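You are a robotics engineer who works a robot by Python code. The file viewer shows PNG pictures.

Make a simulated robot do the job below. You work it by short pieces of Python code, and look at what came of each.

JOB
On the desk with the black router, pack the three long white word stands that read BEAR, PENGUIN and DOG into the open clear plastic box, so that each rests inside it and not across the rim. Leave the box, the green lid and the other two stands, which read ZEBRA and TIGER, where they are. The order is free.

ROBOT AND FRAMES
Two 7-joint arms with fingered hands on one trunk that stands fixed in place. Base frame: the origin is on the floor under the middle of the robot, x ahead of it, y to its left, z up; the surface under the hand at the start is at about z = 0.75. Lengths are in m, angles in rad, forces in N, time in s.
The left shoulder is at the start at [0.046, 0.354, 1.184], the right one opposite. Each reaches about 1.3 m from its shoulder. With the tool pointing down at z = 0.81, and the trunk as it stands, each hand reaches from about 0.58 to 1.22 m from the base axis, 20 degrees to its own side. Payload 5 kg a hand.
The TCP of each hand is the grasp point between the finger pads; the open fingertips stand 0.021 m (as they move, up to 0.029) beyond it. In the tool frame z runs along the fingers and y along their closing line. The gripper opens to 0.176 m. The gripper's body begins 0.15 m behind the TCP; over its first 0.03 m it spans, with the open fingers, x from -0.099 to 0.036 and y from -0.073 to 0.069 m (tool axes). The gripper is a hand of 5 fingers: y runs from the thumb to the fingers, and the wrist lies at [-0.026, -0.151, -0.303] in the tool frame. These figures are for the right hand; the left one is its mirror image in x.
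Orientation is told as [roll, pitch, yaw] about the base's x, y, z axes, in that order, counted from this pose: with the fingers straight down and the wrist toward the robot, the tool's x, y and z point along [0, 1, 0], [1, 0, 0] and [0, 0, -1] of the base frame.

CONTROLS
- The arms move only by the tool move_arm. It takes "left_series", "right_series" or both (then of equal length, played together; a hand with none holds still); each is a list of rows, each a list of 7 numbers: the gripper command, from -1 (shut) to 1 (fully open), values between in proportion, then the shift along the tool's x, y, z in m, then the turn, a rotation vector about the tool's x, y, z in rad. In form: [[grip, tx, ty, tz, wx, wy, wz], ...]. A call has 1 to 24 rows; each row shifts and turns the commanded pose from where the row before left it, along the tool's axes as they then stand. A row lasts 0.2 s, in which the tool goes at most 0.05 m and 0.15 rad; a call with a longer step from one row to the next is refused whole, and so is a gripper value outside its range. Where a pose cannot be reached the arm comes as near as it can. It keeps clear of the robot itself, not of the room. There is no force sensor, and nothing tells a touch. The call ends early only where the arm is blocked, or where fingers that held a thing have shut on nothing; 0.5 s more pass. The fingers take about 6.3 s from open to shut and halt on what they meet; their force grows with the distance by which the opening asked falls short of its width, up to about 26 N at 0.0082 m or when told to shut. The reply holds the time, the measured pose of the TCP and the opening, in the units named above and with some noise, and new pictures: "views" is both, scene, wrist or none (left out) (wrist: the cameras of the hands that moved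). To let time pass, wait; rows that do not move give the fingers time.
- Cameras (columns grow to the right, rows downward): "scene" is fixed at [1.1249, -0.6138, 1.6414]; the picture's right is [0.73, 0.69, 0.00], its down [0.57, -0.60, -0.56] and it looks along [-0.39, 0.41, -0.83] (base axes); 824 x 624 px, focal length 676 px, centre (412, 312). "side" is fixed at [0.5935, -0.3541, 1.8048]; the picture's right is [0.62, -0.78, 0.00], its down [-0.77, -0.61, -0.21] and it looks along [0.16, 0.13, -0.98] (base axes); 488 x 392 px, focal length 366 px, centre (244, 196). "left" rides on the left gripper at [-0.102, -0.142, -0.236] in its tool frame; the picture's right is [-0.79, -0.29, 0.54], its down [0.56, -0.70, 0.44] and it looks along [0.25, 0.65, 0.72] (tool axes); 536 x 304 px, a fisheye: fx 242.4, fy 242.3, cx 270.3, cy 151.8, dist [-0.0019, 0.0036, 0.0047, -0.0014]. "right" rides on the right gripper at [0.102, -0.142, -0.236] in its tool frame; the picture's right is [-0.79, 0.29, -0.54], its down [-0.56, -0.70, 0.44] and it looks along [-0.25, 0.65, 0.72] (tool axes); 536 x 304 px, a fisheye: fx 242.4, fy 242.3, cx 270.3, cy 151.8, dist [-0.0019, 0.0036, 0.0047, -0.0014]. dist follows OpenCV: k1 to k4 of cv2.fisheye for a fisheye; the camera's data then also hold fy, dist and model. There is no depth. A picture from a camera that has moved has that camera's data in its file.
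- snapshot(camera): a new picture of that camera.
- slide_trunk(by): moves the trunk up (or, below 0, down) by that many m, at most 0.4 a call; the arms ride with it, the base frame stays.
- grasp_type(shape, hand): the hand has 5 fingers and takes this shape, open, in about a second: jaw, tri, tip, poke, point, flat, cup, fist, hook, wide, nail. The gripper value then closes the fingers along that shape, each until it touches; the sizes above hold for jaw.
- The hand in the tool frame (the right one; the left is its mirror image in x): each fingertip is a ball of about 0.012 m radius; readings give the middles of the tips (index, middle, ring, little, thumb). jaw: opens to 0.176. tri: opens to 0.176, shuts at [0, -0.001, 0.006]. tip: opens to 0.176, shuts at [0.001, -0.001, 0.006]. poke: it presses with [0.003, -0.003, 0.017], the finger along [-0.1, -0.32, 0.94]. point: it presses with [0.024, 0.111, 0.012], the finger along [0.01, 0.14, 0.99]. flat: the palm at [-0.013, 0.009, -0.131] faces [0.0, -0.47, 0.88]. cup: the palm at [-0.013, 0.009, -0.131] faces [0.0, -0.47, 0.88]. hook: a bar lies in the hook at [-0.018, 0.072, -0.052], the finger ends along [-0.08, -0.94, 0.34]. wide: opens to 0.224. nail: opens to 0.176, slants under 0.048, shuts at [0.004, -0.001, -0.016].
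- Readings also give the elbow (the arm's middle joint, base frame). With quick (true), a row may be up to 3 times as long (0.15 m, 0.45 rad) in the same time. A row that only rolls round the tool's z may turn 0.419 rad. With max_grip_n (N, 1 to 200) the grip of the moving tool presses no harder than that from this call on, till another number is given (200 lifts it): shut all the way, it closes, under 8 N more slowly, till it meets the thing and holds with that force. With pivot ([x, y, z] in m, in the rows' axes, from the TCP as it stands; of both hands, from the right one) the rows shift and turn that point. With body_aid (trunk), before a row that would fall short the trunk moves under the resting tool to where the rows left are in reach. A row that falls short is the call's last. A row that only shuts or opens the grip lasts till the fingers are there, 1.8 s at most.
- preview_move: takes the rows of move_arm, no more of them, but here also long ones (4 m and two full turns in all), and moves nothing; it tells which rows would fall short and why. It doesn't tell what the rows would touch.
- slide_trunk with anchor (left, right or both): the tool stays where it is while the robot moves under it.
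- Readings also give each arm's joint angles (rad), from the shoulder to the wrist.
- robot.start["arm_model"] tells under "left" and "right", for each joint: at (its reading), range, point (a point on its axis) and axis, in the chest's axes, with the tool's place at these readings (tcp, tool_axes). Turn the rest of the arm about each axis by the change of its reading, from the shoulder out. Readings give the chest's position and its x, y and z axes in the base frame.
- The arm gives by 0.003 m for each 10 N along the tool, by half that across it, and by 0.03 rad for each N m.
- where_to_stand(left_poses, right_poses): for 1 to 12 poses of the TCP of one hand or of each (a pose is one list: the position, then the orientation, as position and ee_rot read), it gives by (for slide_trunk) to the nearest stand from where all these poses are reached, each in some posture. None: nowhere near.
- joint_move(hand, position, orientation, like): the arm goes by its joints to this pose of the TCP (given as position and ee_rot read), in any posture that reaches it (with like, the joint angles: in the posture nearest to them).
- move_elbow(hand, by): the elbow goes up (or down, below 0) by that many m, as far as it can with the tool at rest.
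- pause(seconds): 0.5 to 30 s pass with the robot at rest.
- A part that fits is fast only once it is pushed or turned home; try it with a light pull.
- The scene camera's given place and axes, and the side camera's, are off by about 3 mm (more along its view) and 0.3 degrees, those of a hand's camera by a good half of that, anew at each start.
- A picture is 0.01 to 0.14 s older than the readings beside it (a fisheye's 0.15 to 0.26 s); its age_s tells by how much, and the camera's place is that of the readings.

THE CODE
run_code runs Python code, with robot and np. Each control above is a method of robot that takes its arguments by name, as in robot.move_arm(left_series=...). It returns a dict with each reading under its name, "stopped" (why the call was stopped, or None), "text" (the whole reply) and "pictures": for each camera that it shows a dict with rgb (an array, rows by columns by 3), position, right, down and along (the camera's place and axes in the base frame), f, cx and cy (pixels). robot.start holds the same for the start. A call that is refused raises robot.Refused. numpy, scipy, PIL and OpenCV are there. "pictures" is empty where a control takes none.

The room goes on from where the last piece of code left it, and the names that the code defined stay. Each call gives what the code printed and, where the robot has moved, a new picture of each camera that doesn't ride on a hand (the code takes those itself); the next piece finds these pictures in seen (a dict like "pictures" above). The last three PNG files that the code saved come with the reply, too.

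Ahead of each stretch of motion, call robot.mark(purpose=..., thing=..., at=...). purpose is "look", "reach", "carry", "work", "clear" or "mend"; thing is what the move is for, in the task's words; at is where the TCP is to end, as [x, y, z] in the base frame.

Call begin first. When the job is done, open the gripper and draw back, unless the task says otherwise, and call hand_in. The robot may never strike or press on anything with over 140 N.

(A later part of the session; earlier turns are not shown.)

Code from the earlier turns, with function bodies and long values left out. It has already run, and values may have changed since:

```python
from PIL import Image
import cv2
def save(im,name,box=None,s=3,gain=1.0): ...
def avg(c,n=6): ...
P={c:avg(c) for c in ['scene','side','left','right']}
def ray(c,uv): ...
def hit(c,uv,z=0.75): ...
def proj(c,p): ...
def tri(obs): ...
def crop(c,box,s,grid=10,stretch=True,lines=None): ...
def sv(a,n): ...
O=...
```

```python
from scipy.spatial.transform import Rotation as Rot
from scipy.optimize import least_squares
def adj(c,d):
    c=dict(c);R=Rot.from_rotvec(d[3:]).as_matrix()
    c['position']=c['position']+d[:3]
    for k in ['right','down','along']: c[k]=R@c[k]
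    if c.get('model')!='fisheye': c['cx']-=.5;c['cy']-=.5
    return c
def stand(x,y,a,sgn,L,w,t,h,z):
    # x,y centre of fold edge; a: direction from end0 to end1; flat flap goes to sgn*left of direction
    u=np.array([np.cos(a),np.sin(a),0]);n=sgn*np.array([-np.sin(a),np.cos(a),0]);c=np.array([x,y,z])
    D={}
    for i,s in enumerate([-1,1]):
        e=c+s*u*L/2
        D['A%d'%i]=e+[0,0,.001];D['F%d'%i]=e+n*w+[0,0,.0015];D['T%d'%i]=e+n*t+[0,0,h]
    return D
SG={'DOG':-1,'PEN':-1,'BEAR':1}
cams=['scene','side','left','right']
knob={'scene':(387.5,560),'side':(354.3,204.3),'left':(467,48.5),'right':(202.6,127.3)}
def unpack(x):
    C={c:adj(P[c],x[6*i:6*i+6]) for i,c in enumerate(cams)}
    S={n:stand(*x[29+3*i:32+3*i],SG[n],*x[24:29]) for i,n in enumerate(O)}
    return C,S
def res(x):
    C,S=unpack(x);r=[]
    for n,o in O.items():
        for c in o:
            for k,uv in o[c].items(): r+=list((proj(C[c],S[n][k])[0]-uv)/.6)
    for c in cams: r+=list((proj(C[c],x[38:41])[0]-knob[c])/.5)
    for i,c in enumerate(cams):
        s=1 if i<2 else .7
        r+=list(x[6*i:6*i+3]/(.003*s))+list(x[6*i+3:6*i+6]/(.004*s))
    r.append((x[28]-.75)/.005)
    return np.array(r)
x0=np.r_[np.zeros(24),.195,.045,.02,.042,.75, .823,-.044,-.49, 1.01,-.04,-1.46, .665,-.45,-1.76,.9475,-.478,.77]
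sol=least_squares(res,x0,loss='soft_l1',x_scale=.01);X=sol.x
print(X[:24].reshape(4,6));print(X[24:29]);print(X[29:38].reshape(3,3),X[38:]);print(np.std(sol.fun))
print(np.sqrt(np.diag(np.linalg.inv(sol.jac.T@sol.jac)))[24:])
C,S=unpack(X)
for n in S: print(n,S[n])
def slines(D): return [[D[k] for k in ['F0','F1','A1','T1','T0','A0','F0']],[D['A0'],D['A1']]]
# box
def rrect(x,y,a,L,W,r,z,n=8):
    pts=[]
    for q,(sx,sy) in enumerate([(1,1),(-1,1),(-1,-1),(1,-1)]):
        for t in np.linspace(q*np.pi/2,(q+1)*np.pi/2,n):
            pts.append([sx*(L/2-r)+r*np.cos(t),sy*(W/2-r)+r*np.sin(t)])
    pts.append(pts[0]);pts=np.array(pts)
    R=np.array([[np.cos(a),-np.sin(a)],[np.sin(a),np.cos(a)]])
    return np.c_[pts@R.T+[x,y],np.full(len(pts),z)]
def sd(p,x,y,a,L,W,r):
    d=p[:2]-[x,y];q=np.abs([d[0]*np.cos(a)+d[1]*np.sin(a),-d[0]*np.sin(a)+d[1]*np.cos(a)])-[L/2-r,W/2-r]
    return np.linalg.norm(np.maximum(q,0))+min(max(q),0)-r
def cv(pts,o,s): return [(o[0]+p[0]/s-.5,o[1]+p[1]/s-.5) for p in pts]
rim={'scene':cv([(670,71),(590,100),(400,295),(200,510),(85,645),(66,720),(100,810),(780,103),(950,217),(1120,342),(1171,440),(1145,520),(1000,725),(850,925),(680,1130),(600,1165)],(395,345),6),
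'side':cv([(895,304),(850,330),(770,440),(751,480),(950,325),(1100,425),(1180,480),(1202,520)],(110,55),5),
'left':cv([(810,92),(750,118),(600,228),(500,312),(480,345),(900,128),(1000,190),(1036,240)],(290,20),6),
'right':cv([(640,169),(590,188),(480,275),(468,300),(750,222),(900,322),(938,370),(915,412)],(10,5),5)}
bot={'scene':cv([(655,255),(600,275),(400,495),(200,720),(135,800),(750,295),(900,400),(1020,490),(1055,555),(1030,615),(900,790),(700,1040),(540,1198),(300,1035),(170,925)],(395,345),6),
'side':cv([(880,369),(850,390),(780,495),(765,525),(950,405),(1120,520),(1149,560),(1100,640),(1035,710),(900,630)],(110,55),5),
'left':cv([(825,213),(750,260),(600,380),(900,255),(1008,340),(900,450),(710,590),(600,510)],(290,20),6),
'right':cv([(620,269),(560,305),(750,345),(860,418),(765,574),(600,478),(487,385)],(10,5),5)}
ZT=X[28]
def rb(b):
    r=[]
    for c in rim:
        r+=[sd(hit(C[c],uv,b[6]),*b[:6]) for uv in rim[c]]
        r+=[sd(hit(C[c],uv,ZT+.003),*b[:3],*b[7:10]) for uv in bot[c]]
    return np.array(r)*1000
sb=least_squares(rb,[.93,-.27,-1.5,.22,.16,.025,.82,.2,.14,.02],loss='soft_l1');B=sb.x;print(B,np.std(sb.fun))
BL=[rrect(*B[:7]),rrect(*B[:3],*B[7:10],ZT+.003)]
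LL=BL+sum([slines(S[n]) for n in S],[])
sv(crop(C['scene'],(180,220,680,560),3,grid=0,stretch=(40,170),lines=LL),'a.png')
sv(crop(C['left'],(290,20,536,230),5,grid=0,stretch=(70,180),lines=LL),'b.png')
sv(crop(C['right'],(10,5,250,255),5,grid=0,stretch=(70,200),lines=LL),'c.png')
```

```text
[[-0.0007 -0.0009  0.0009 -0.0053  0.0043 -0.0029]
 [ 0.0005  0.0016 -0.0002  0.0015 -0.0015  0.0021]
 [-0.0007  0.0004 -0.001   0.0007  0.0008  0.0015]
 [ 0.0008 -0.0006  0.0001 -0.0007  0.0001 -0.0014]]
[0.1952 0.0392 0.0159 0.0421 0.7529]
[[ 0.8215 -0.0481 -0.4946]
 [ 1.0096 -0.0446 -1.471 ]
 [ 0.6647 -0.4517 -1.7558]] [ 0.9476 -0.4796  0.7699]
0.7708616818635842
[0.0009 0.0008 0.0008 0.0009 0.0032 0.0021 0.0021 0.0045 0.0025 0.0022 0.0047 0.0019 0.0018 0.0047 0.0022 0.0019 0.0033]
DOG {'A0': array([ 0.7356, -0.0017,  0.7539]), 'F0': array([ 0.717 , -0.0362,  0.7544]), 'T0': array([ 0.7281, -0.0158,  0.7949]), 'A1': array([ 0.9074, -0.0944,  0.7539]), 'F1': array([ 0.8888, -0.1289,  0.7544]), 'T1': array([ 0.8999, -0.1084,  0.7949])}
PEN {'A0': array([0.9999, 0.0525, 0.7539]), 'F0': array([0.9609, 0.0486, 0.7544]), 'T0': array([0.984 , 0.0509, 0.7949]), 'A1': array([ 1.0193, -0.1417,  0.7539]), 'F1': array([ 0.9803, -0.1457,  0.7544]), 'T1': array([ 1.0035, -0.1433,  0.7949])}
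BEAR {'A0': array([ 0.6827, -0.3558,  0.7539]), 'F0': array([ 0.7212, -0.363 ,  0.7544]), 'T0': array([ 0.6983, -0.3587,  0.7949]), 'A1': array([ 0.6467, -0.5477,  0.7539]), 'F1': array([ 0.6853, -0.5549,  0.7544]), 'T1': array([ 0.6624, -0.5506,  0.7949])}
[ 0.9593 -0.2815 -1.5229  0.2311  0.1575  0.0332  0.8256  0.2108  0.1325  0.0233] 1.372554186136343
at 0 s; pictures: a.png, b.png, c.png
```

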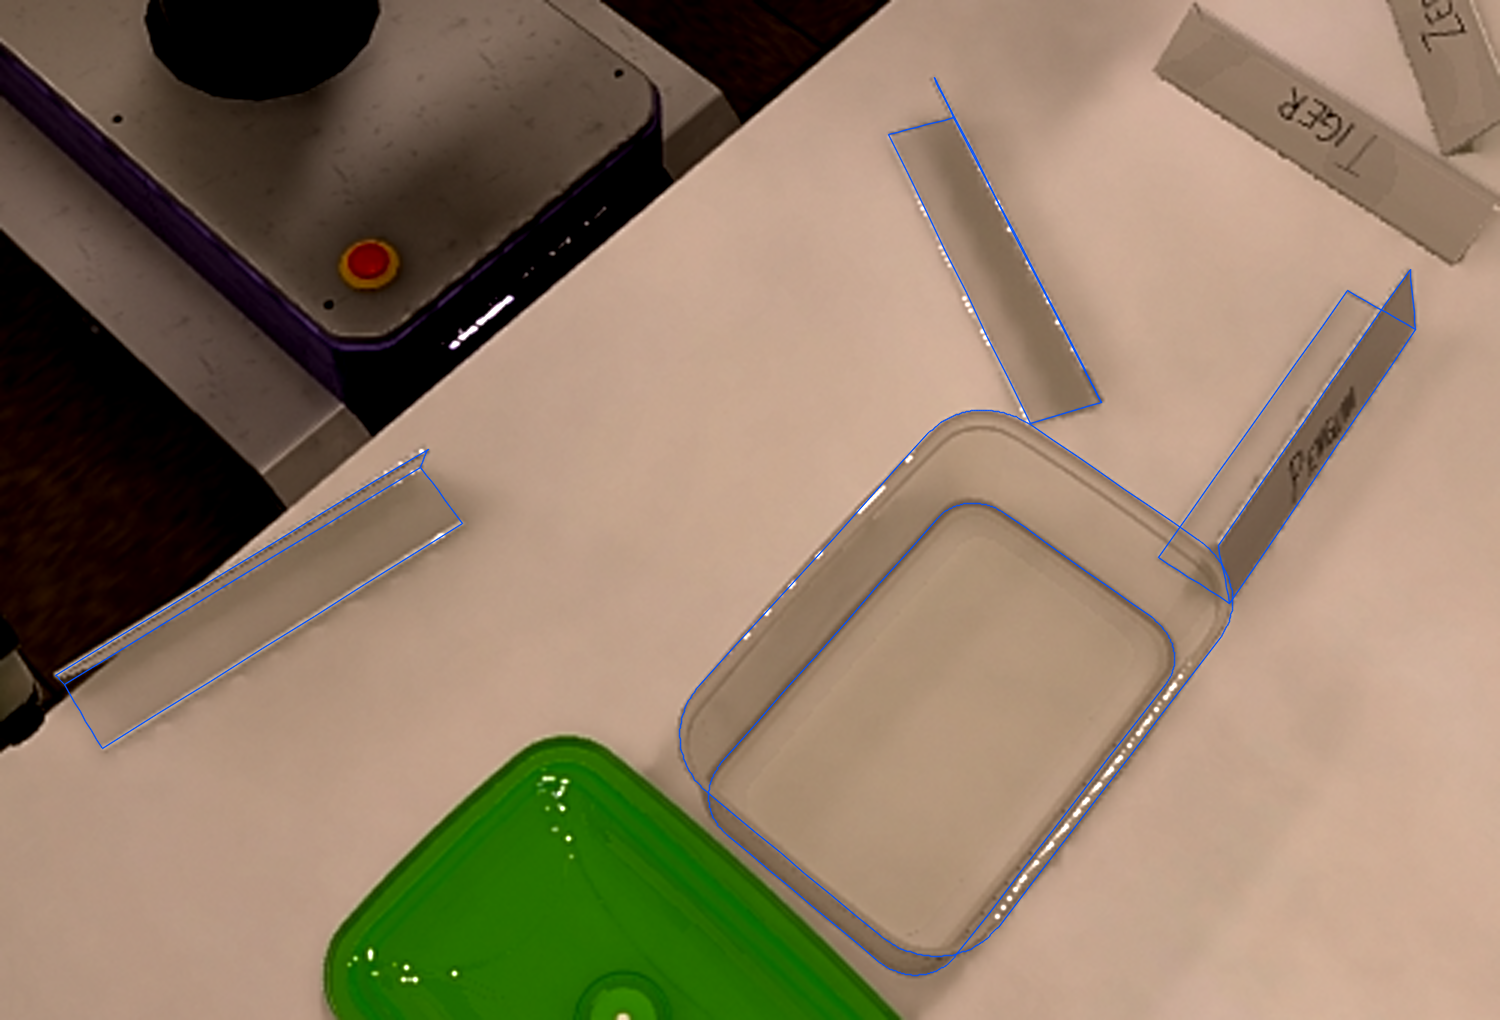

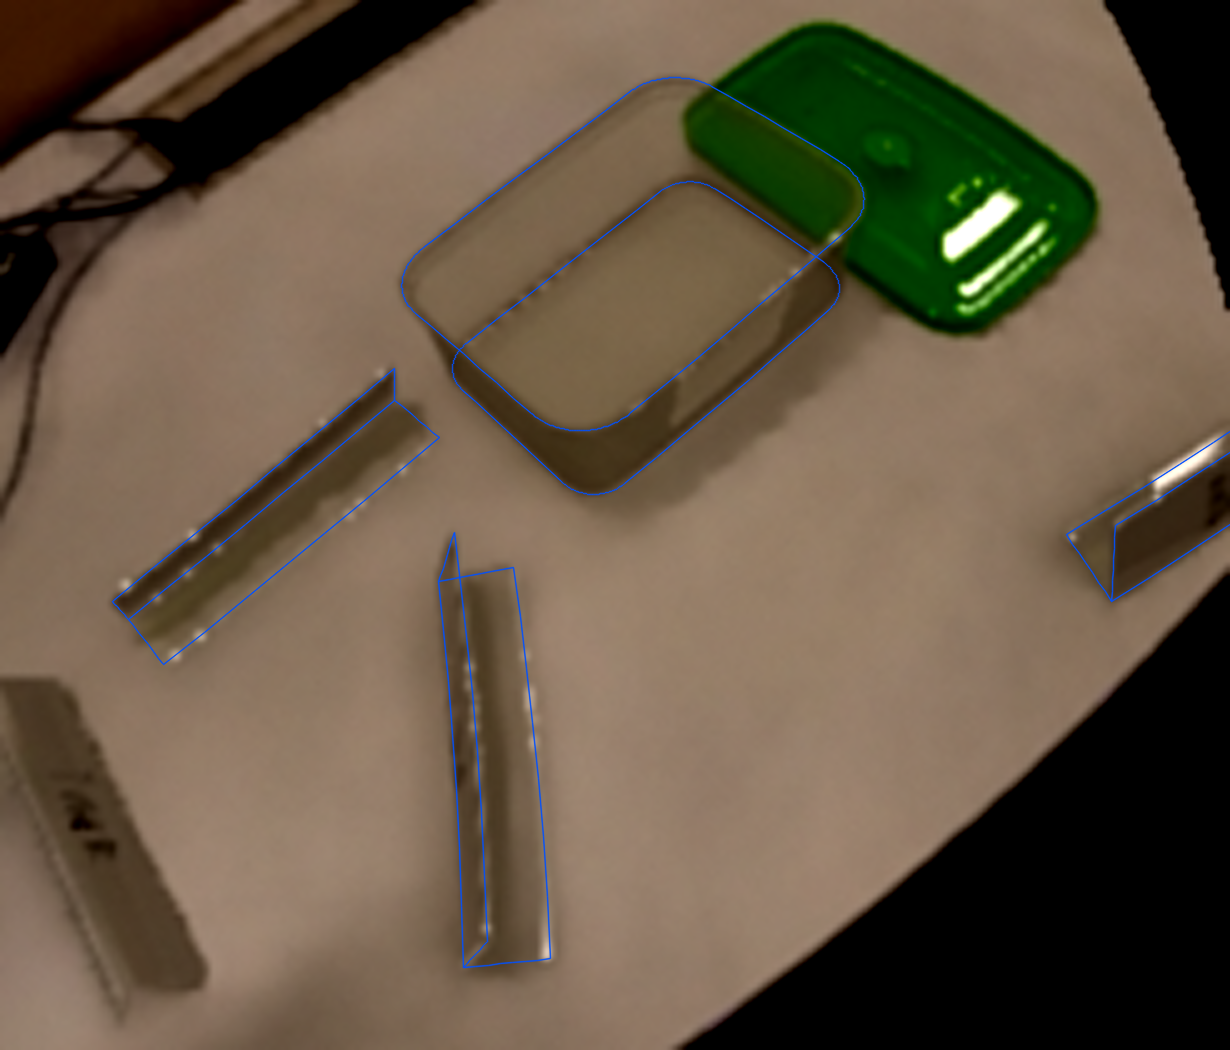

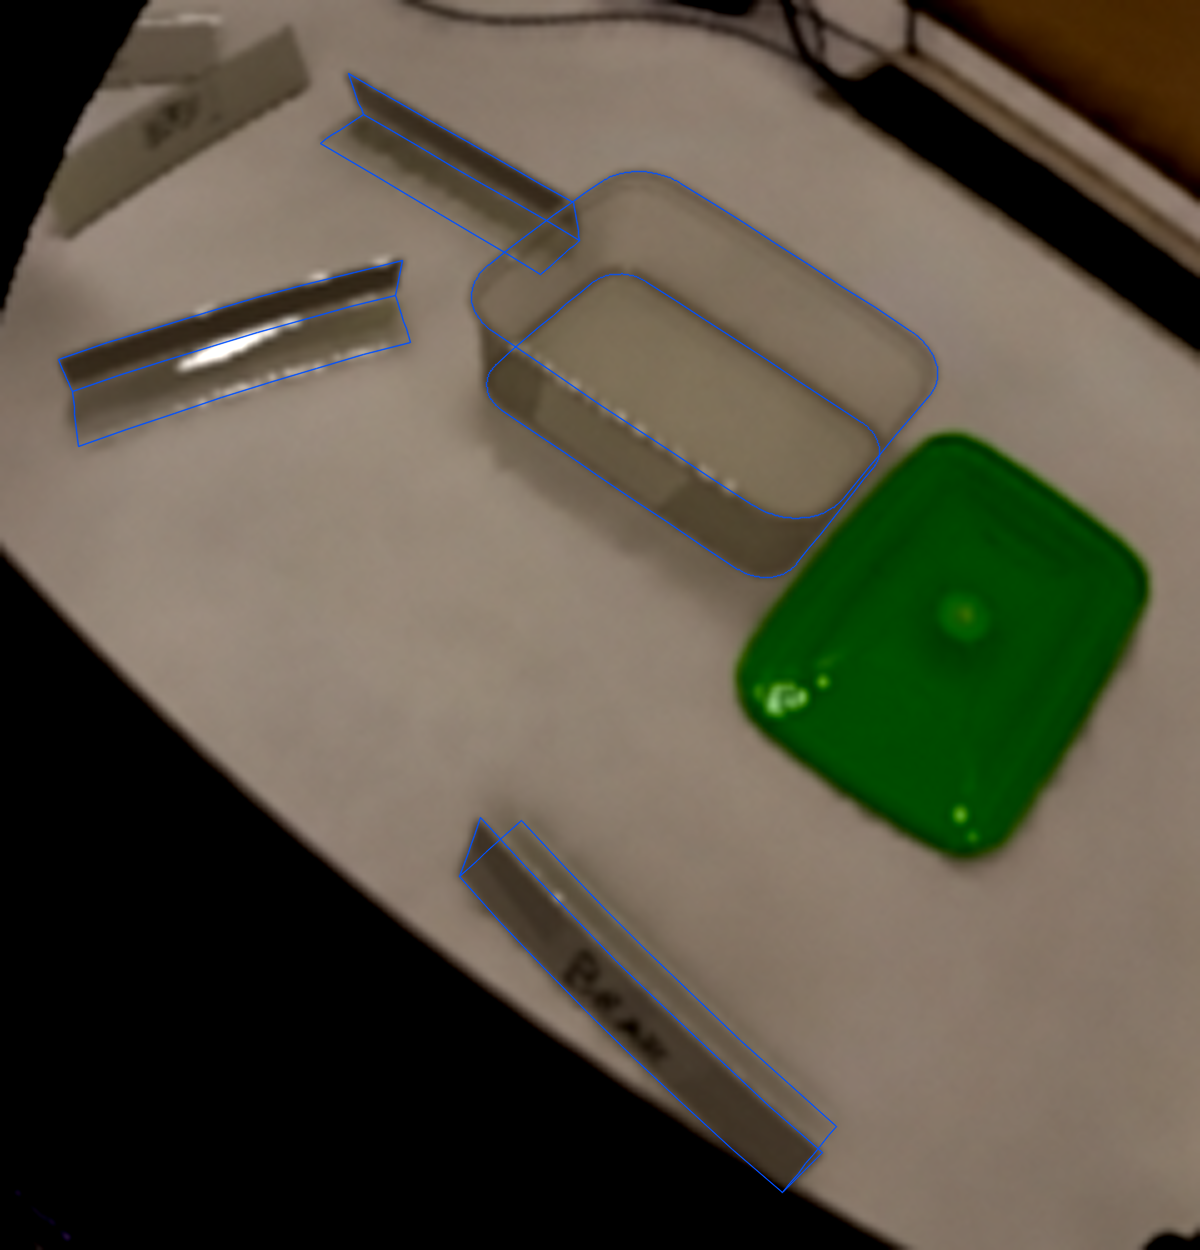

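```python
from scipy.spatial.transform import Slerp
R0=np.array([[0,1,0],[1,0,0],[0,0,-1.]]).T
def RM(e): return Rot.from_euler('xyz',e).as_matrix()@R0
def EU(R): return Rot.from_matrix(R@R0.T).as_euler('xyz')
r=robot.snapshot(camera='side');print(r.keys())
LEAN=np.arctan2(X[26],X[27]-.001);print(LEAN)
ZT=0.752
def grasp_pose(n,d=.040,off=.012):
    D=S[n];A=(D['A0']+D['A1'])/2;T=(D['T0']+D['T1'])/2
    f=(T-A)/np.linalg.norm(T-A)
    x=(D['A0']-D['A1']);x/=np.linalg.norm(x)
    z=-f;y=np.cross(z,x);R=np.c_[x,y,z]
    return T-f*(.045-d)+x*off,R
G={n:grasp_pose(n) for n in S}
for n in G: print(n,G[n][0],EU(G[n][1]))
BY=B[2]+np.pi/2; bs=np.array([np.cos(BY),np.sin(BY),0]); bl=np.array([-np.sin(BY),np.cos(BY),0]); bc=np.array([B[0],B[1],0])
poses=[list(G[n][0])+list(EU(G[n][1])) for n in G]
for s,p,z in [(-.03,.37,.795),(-.03,.37,.89),(-.03,.6,.80),(-.03,.6,.89),(.03,-.37,.795),(.03,-.6,.8)]:
    poses.append(list(bc+bs*s+bl*.012+[0,0,z])+[0,p,BY])
for p in poses:
    try: print(np.array(p),robot.where_to_stand(right_poses=[[float(v) for v in p]])['text'])
    except Exception as e: print(e)
```

```text
dict_keys(['stopped', 'text', 'taken', 'pictures'])
0.37051433965873265
DOG [ 0.8043 -0.0548  0.7903] [-0.     -0.3705  1.0762]
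PEN [ 0.9943 -0.0341  0.7903] [ 0.     -0.3705  0.0998]
BEAR [ 0.6808 -0.4425  0.7903] [-0.      0.3705 -0.185 ]
[ 0.8043 -0.0548  0.7903 -0.     -0.3705  1.0762] by: 0.0
[ 0.9943 -0.0341  0.7903  0.     -0.3705  0.0998] by: 0.0
[ 0.6808 -0.4425  0.7903 -0.      0.3705 -0.185 ] by: 0.0
[ 0.9288 -0.2709  0.795   0.      0.37    0.0479] by: -0.2
[ 0.9288 -0.2709  0.89    0.      0.37    0.0479] by: -0.1
[ 0.9288 -0.2709  0.8     0.      0.6     0.0479] by: -0.2
[ 0.9288 -0.2709  0.89    0.      0.6     0.0479] by: None
[ 0.9887 -0.2681  0.795   0.     -0.37    0.0479] by: 0.0
[ 0.9887 -0.2681  0.8     0.     -0.6     0.0479] by: 0.0
at 0 s; pictures: scene, side
```

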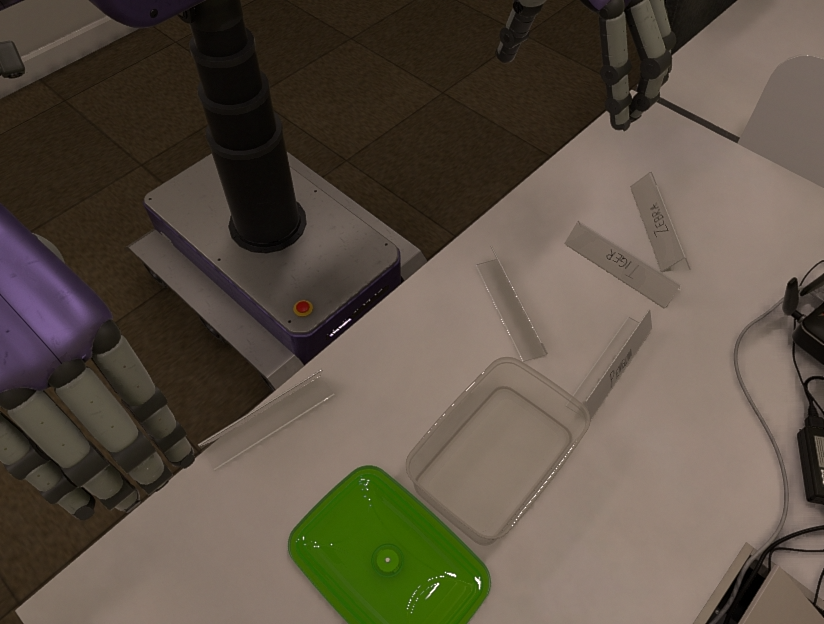

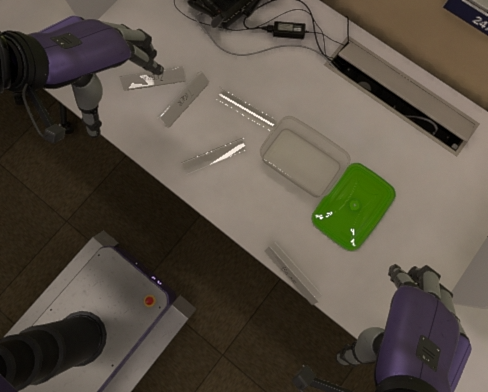

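```python
def rowsfrom(p,R,poses,grips):
    rows=[]
    if np.isscalar(grips): grips=[grips]*len(poses)
    for (q,Q),g in zip(poses,grips):
        rows.append([float(g)]+[float(v) for v in R.T@(q-p)]+[float(v) for v in Rot.from_matrix(R.T@Q).as_rotvec()])
        p,R=q,Q
    return rows
cur=(np.array(robot.start['right_position']),RM(robot.start['right_ee_rot']))
gp,gR=G['BEAR']
for s in [-.03,-.01]:
  for pit in [.37,.3,.25,.2,.1]:
    ps=[(gp-gR[:,2]*.06,gR),(gp,gR),(gp+[0,0,.06],gR),(bc+bs*s+bl*.012+[0,0,.885],RM([0,pit,BY])),(bc+bs*s+bl*.012+[0,0,.797],RM([0,pit,BY]))]
    print(s,pit,robot.preview_move(right_series=rowsfrom(*cur,ps,0))['text'])
```

```text
-0.03 0.37 every row is in reach
right fingertips at the last pose, as now bent (base frame): [[1.018, -0.255, 0.756], [1.019, -0.285, 0.755], [1.024, -0.314, 0.761], [1.034, -0.341, 0.792], [0.832, -0.275, 0.831]]
-0.03 0.3 every row is in reach
right fingertips at the last pose, as now bent (base frame): [[1.021, -0.255, 0.763], [1.022, -0.285, 0.762], [1.026, -0.314, 0.768], [1.034, -0.341, 0.799], [0.83, -0.275, 0.824]]
-0.03 0.25 every row is in reach
right fingertips at the last pose, as now bent (base frame): [[1.023, -0.255, 0.767], [1.024, -0.285, 0.766], [1.028, -0.314, 0.773], [1.034, -0.341, 0.805], [0.829, -0.275, 0.819]]
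-0.03 0.2 every row is in reach
right fingertips at the last pose, as now bent (base frame): [[1.024, -0.255, 0.772], [1.025, -0.285, 0.771], [1.029, -0.314, 0.778], [1.034, -0.341, 0.81], [0.828, -0.275, 0.814]]
-0.03 0.1 every row is in reach
right fingertips at the last pose, as now bent (base frame): [[1.026, -0.255, 0.782], [1.027, -0.285, 0.781], [1.031, -0.314, 0.788], [1.032, -0.341, 0.82], [0.827, -0.275, 0.804]]
-0.01 0.37 every row is in reach
right fingertips at the last pose, as now bent (base frame): [[1.038, -0.254, 0.756], [1.039, -0.284, 0.755], [1.044, -0.313, 0.761], [1.054, -0.34, 0.792], [0.852, -0.274, 0.831]]
-0.01 0.3 every row is in reach
right fingertips at the last pose, as now bent (base frame): [[1.041, -0.254, 0.763], [1.042, -0.284, 0.762], [1.046, -0.313, 0.768], [1.054, -0.34, 0.799], [0.85, -0.274, 0.824]]
-0.01 0.25 every row is in reach
right fingertips at the last pose, as now bent (base frame): [[1.043, -0.254, 0.767], [1.044, -0.284, 0.766], [1.048, -0.313, 0.773], [1.054, -0.34, 0.805], [0.849, -0.274, 0.819]]
-0.01 0.2 every row is in reach
right fingertips at the last pose, as now bent (base frame): [[1.044, -0.254, 0.772], [1.045, -0.284, 0.771], [1.049, -0.313, 0.778], [1.054, -0.34, 0.81], [0.848, -0.274, 0.814]]
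-0.01 0.1 every row is in reach
right fingertips at the last pose, as now bent (base frame): [[1.046, -0.254, 0.782], [1.047, -0.284, 0.781], [1.05, -0.313, 0.788], [1.052, -0.34, 0.82], [0.847, -0.274, 0.804]]
at 0 s; pictures: scene, side
```

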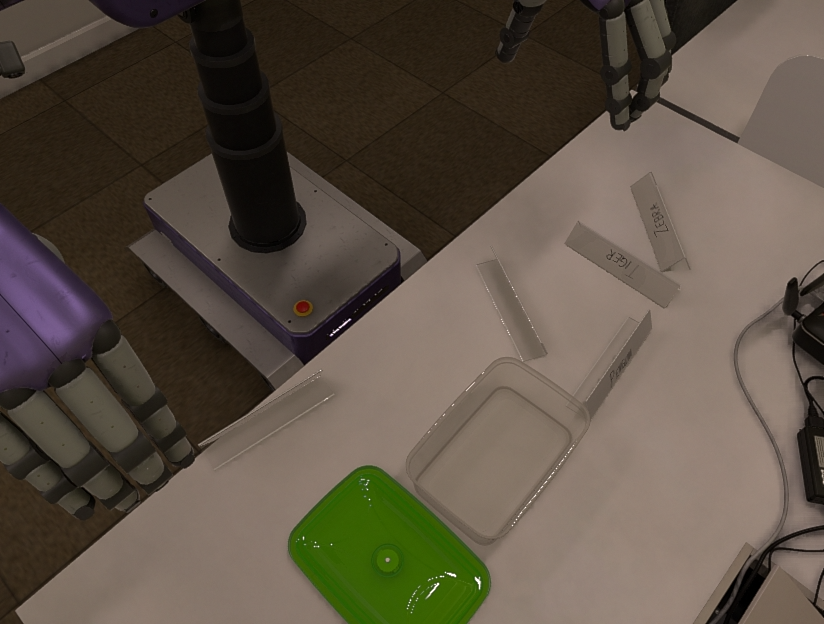

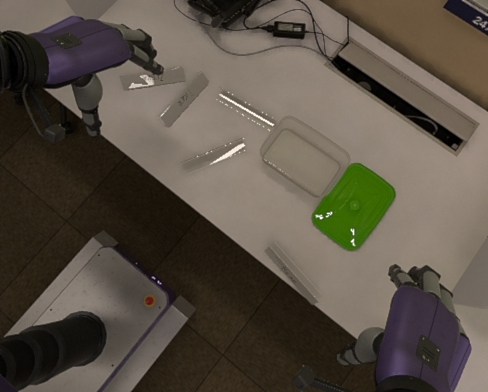

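```python
from scipy.interpolate import PchipInterpolator
from scipy.ndimage import gaussian_filter1d
def gw(w): return -1+2*w/.176
def path(wps,n,smooth=0.03,ease=True,start=None):
    w=[start or cur]+list(wps)
    ps=np.array([a for a,_ in w]);Rs=Rot.from_matrix(np.array([b for _,b in w]))
    d=np.r_[0,np.cumsum([max(np.linalg.norm(ps[i+1]-ps[i]),(Rs[i].inv()*Rs[i+1]).magnitude()/3,1e-5) for i in range(len(w)-1)])]
    N=401;t=np.linspace(0,d[-1],N)
    Q=np.c_[np.array([np.interp(t,d,ps[:,k]) for k in range(3)]).T,(Rs[0].inv()*Slerp(d,Rs)(t)).as_rotvec()]
    if len(w)>2 and smooth:
        E=np.r_[2*Q[0]-Q[:0:-1],Q,2*Q[-1]-Q[-2::-1]]
        Q=gaussian_filter1d(E,min(smooth/d[-1]*N/2,80),axis=0)[N-1:2*N-1]
    u=np.arange(1,n+1)/n
    if ease: u=.35*u+.65*(3*u**2-2*u**3)
    Q=np.array([np.interp(u*(N-1),np.arange(N),Q[:,k]) for k in range(6)]).T
    return [(q[:3],(Rs[0]*Rot.from_rotvec(q[3:])).as_matrix()) for q in Q]
def go(poses,grip,**kw):
    global cur,last,meas
    rows=rowsfrom(*cur,poses,grip)
    last=robot.move_arm(right_series=rows,**kw)
    cur=poses[-1];meas=(np.array(last['right_position']),RM(last['right_ee_rot']))
    print('t',last['t'],'stopped',last['stopped'],'pos',meas[0],'err',meas[0]-cur[0],'rot',last['right_ee_rot'],'roterr',Rot.from_matrix(meas[1]@cur[1].T).as_rotvec())
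    print(' w',last['right_gripper_width'],last['right_fingertips'],'q',last['right_joint angles'],'elbow',last['right_elbow'])
    if last['stopped']: print(last['text'])
    return last
def look(c,n=4):
    i=cams.index(c);d=avg(c,n)
    return adj(d,X[6*i:6*i+6]) if i<2 else d
robot.mark(purpose='reach',thing='BEAR word stand',at=[float(v) for v in gp])
go(path([(gp-gR[:,2]*.05,gR)],22),gw(.030))
V={c:look(c) for c in cams}
def tips(): return meas[0]+np.array(last['right_fingertips'])@meas[1].T
def tl(): return [[t-a*.004,t+a*.004] for t in tips() for a in np.eye(3)]
sv(crop(V['right'],(0,0,536,304),3,grid=0,lines=slines(S['BEAR'])+tl()),'a.png')
sv(crop(V['scene'],(130,230,400,500),4,grid=0,lines=slines(S['BEAR'])+tl()),'b.png')
sv(crop(V['left'],(400,30,536,200),6,grid=0,lines=slines(S['BEAR'])+tl()),'c.png')
```

```text
t 5.7 stopped None pos [ 0.6984 -0.4449  0.8369] err [-0.0002  0.0009  0.    ] rot [-0.003, 0.368, -0.186] roterr [-0.0032 -0.002   0.0001]
 w 0.0297 [[0.0098, 0.0272, 0.0064], [-0.019, 0.0273, 0.0067], [-0.0475, 0.0291, 0.0009], [-0.0747, 0.0314, -0.0207], [-0.0005, -0.0286, 0.005]] q [1.009, 0.918, -0.691, 1.927, 1.051, -1.81, 0.88] elbow [0.3159, -0.7407, 1.0056]
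at 6 s; pictures: scene, side, a.png, b.png, c.png
```

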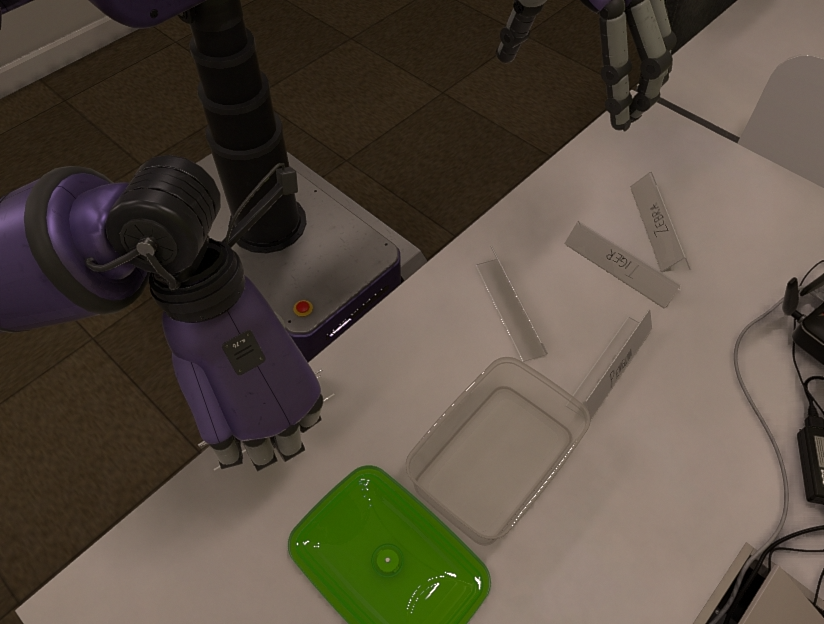

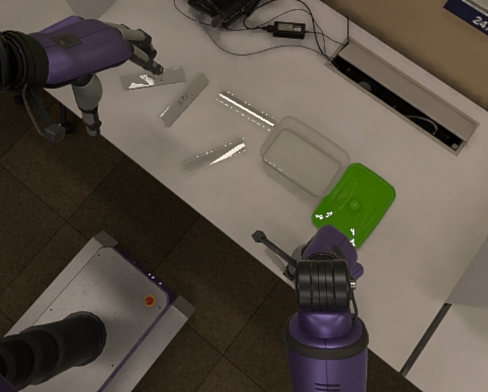

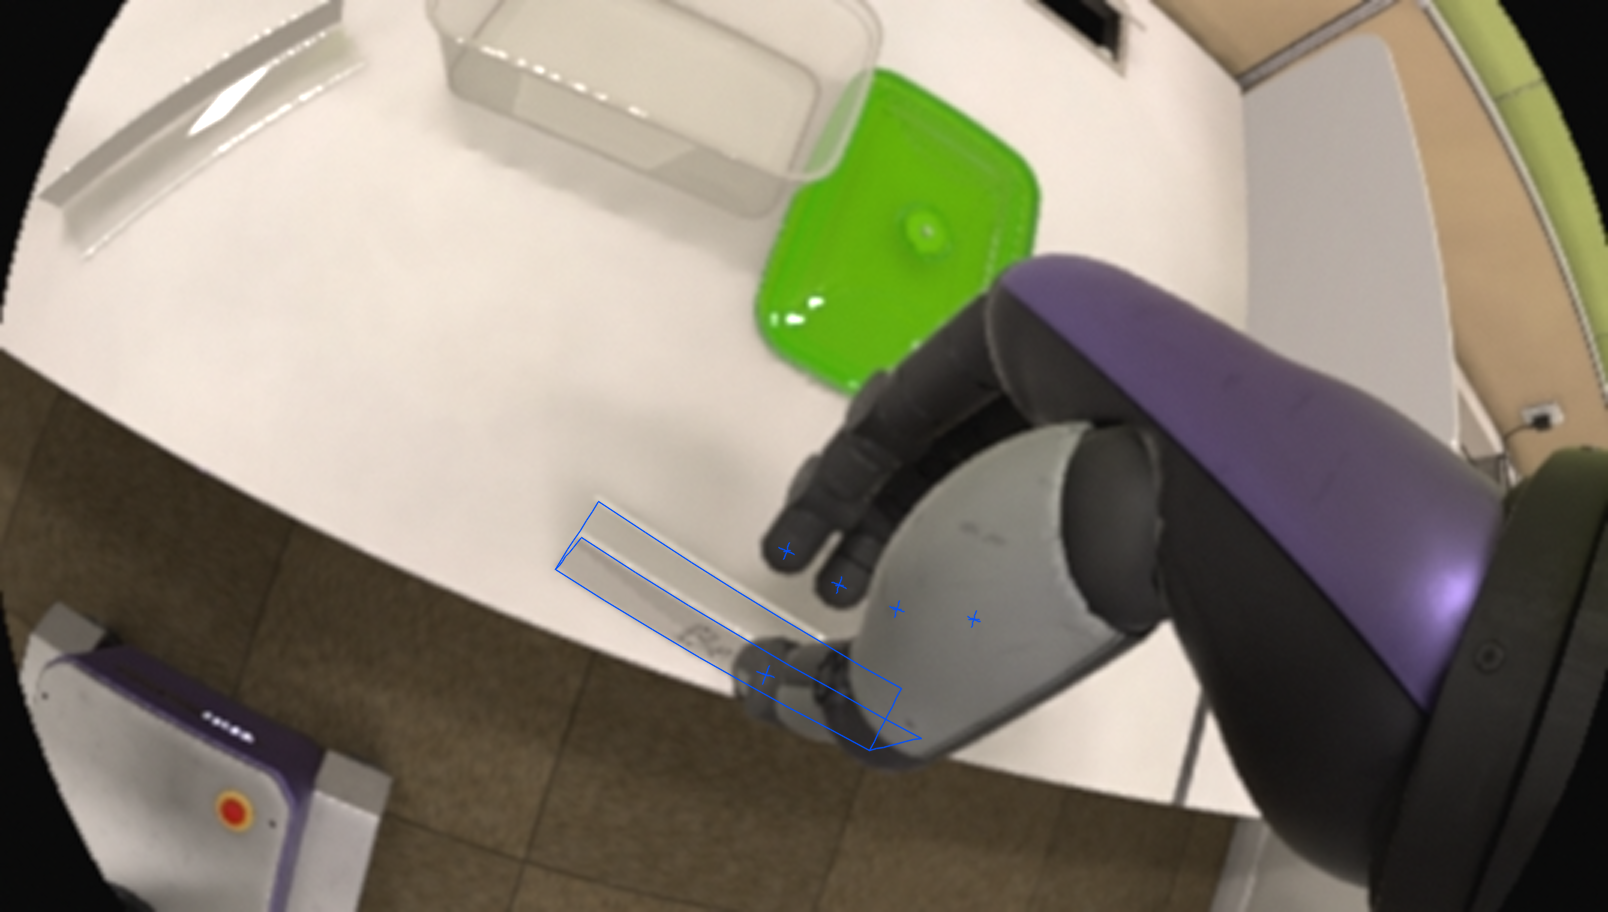

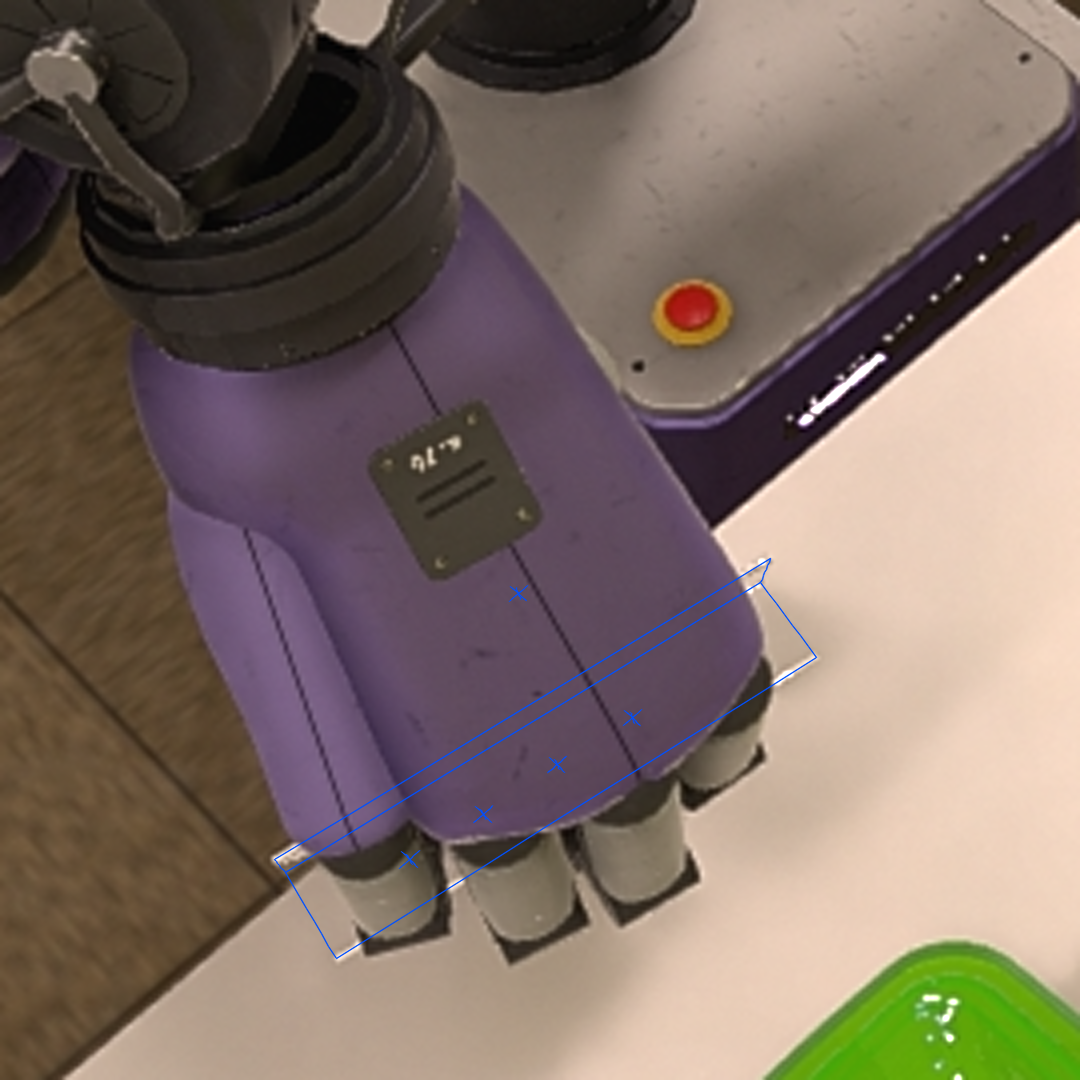

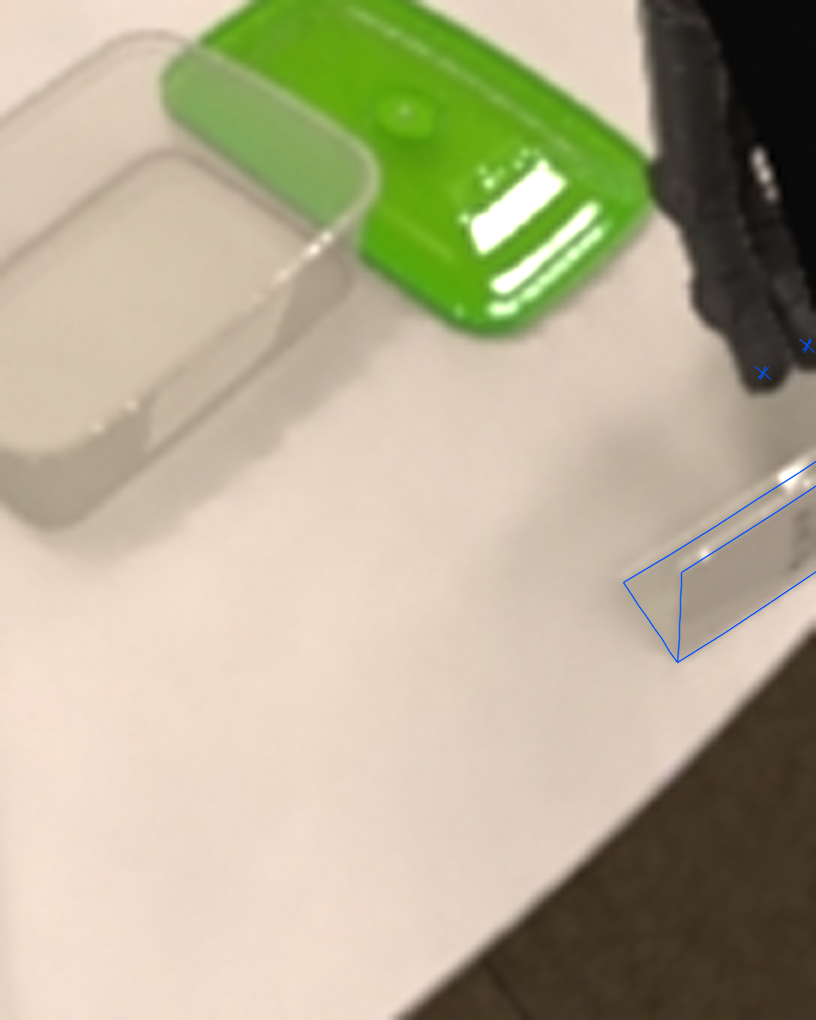

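```python
ps=path([(gp,gR)],6)
go(ps+[ps[-1]]*2,[gw(w) for w in np.linspace(.030,.022,6)]+[-1,-1],max_grip_n=15)
V={c:look(c) for c in ['right','left']}
sv(crop(V['right'],(150,100,350,280),6,grid=0,lines=slines(S['BEAR'])+tl()),'a.png')
sv(crop(V['left'],(450,60,536,170),8,grid=0,lines=slines(S['BEAR'])+tl()),'c.png')
```

```text
t 8.8 stopped None pos [ 0.6807 -0.4423  0.7911] err [-0.0001  0.0002  0.0008] rot [-0.001, 0.37, -0.184] roterr [-0.001  -0.0003  0.0014]
 w 0.0003 [[0.0096, 0.0093, 0.007], [-0.0188, 0.0099, 0.006], [-0.0487, 0.0086, 0.0009], [-0.0753, 0.0088, -0.021], [0.0004, -0.014, 0.0037]] q [0.923, 0.942, -0.7, 1.969, 1.014, -1.747, 0.904] elbow [0.2941, -0.746, 0.9896]
at 9 s; pictures: scene, side, a.png, c.png
```

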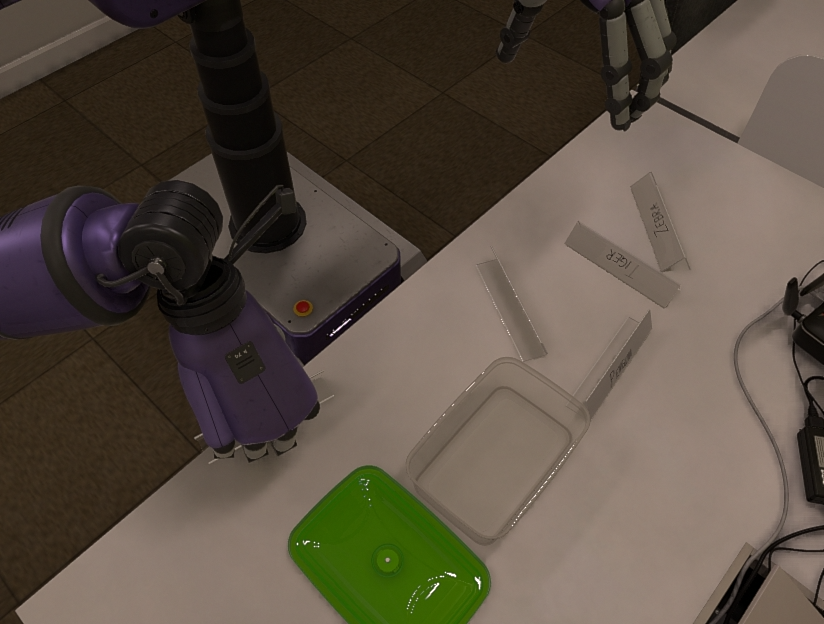

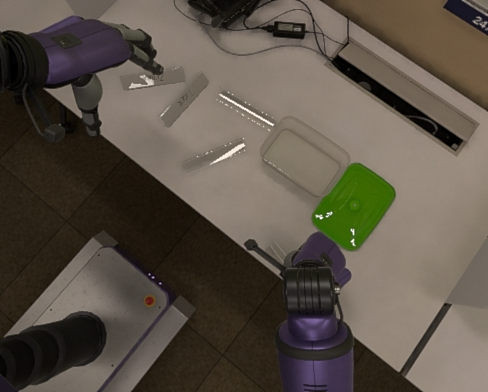

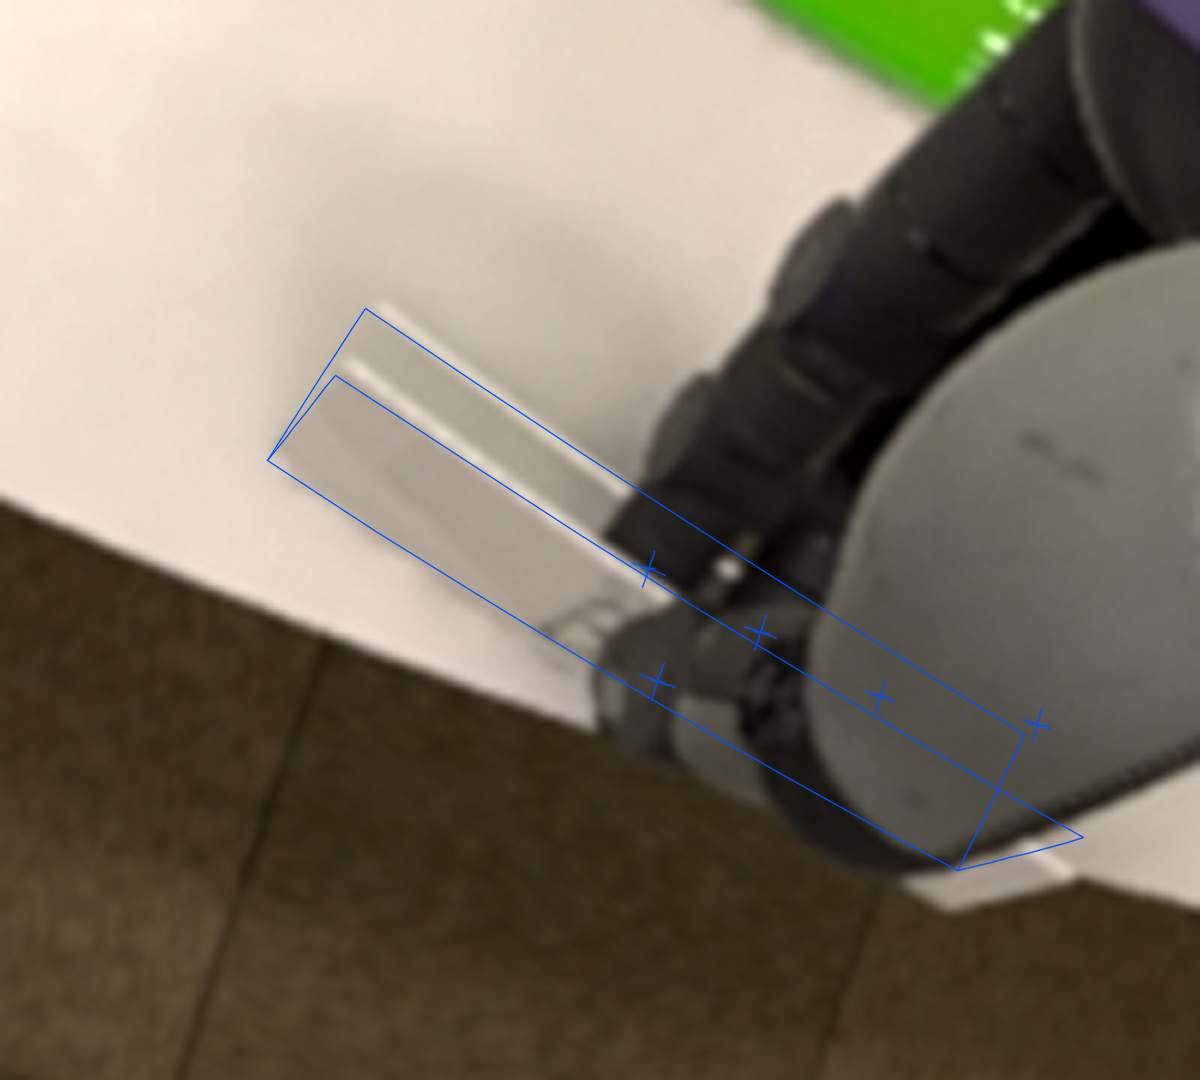

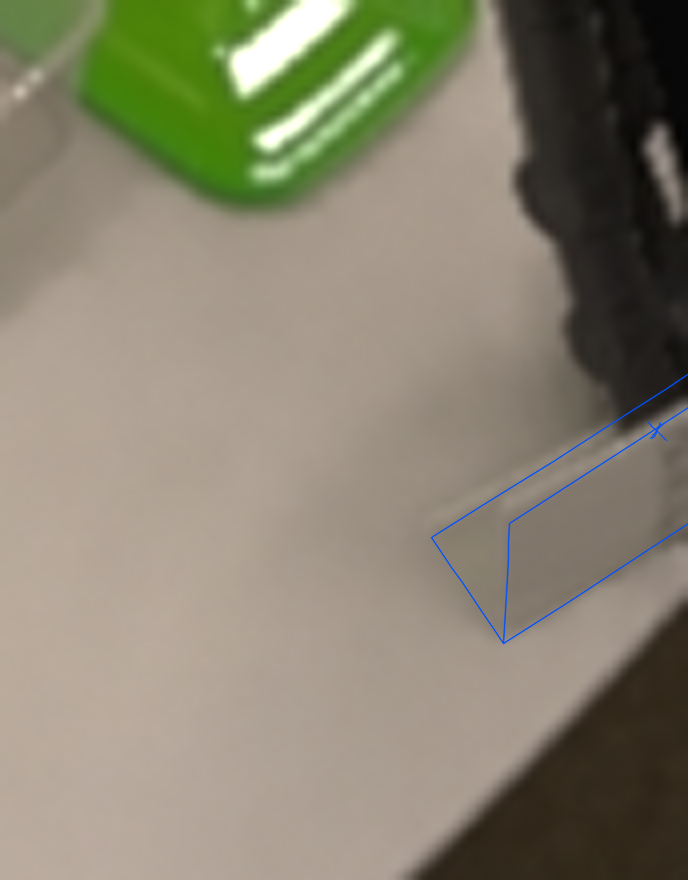

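```python
pp=bc+bs*(-.025)+bl*.012
robot.mark(purpose='carry',thing='BEAR word stand',at=[float(v) for v in pp+[0,0,.797]])
Rp=RM([0,.37,BY+.06])
go(path([(gp+[.005,0,.105],gR),(pp+[0,0,.885],Rp)],17,smooth=.05),-1)
V={c:look(c) for c in cams}
def intool(D,pose): return {k:pose[1].T@(v-pose[0]) for k,v in D.items()}
def inbase(D,pose): return {k:pose[1]@v+pose[0] for k,v in D.items()}
H=intool(S['BEAR'],G['BEAR'])
LL=slines(inbase(H,meas))+tl()+BL
sv(crop(V['right'],(130,80,370,290),5,lines=LL),'a.png')
sv(crop(V['left'],(360,0,500,130),8,lines=LL),'b.png')
sv(crop(V['scene'],(380,320,620,560),5,lines=LL),'c.png')
```

```text
t 12.6 stopped None pos [ 0.9321 -0.2711  0.8871] err [-0.0017 -0.0004  0.0021] rot [-0.003, 0.378, 0.106] roterr [-0.0036  0.0077 -0.0008]
 w 0.0002 [[0.0102, 0.0109, 0.0073], [-0.0193, 0.0093, 0.0053], [-0.0481, 0.0075, 0.0012], [-0.0753, 0.0088, -0.021], [0.0004, -0.014, 0.0037]] q [1.436, 0.398, -0.972, 1.147, 1.004, -1.67, 0.464] elbow [0.5097, -0.5217, 1.0922]
at 13 s; pictures: scene, side, a.png, b.png, c.png
```

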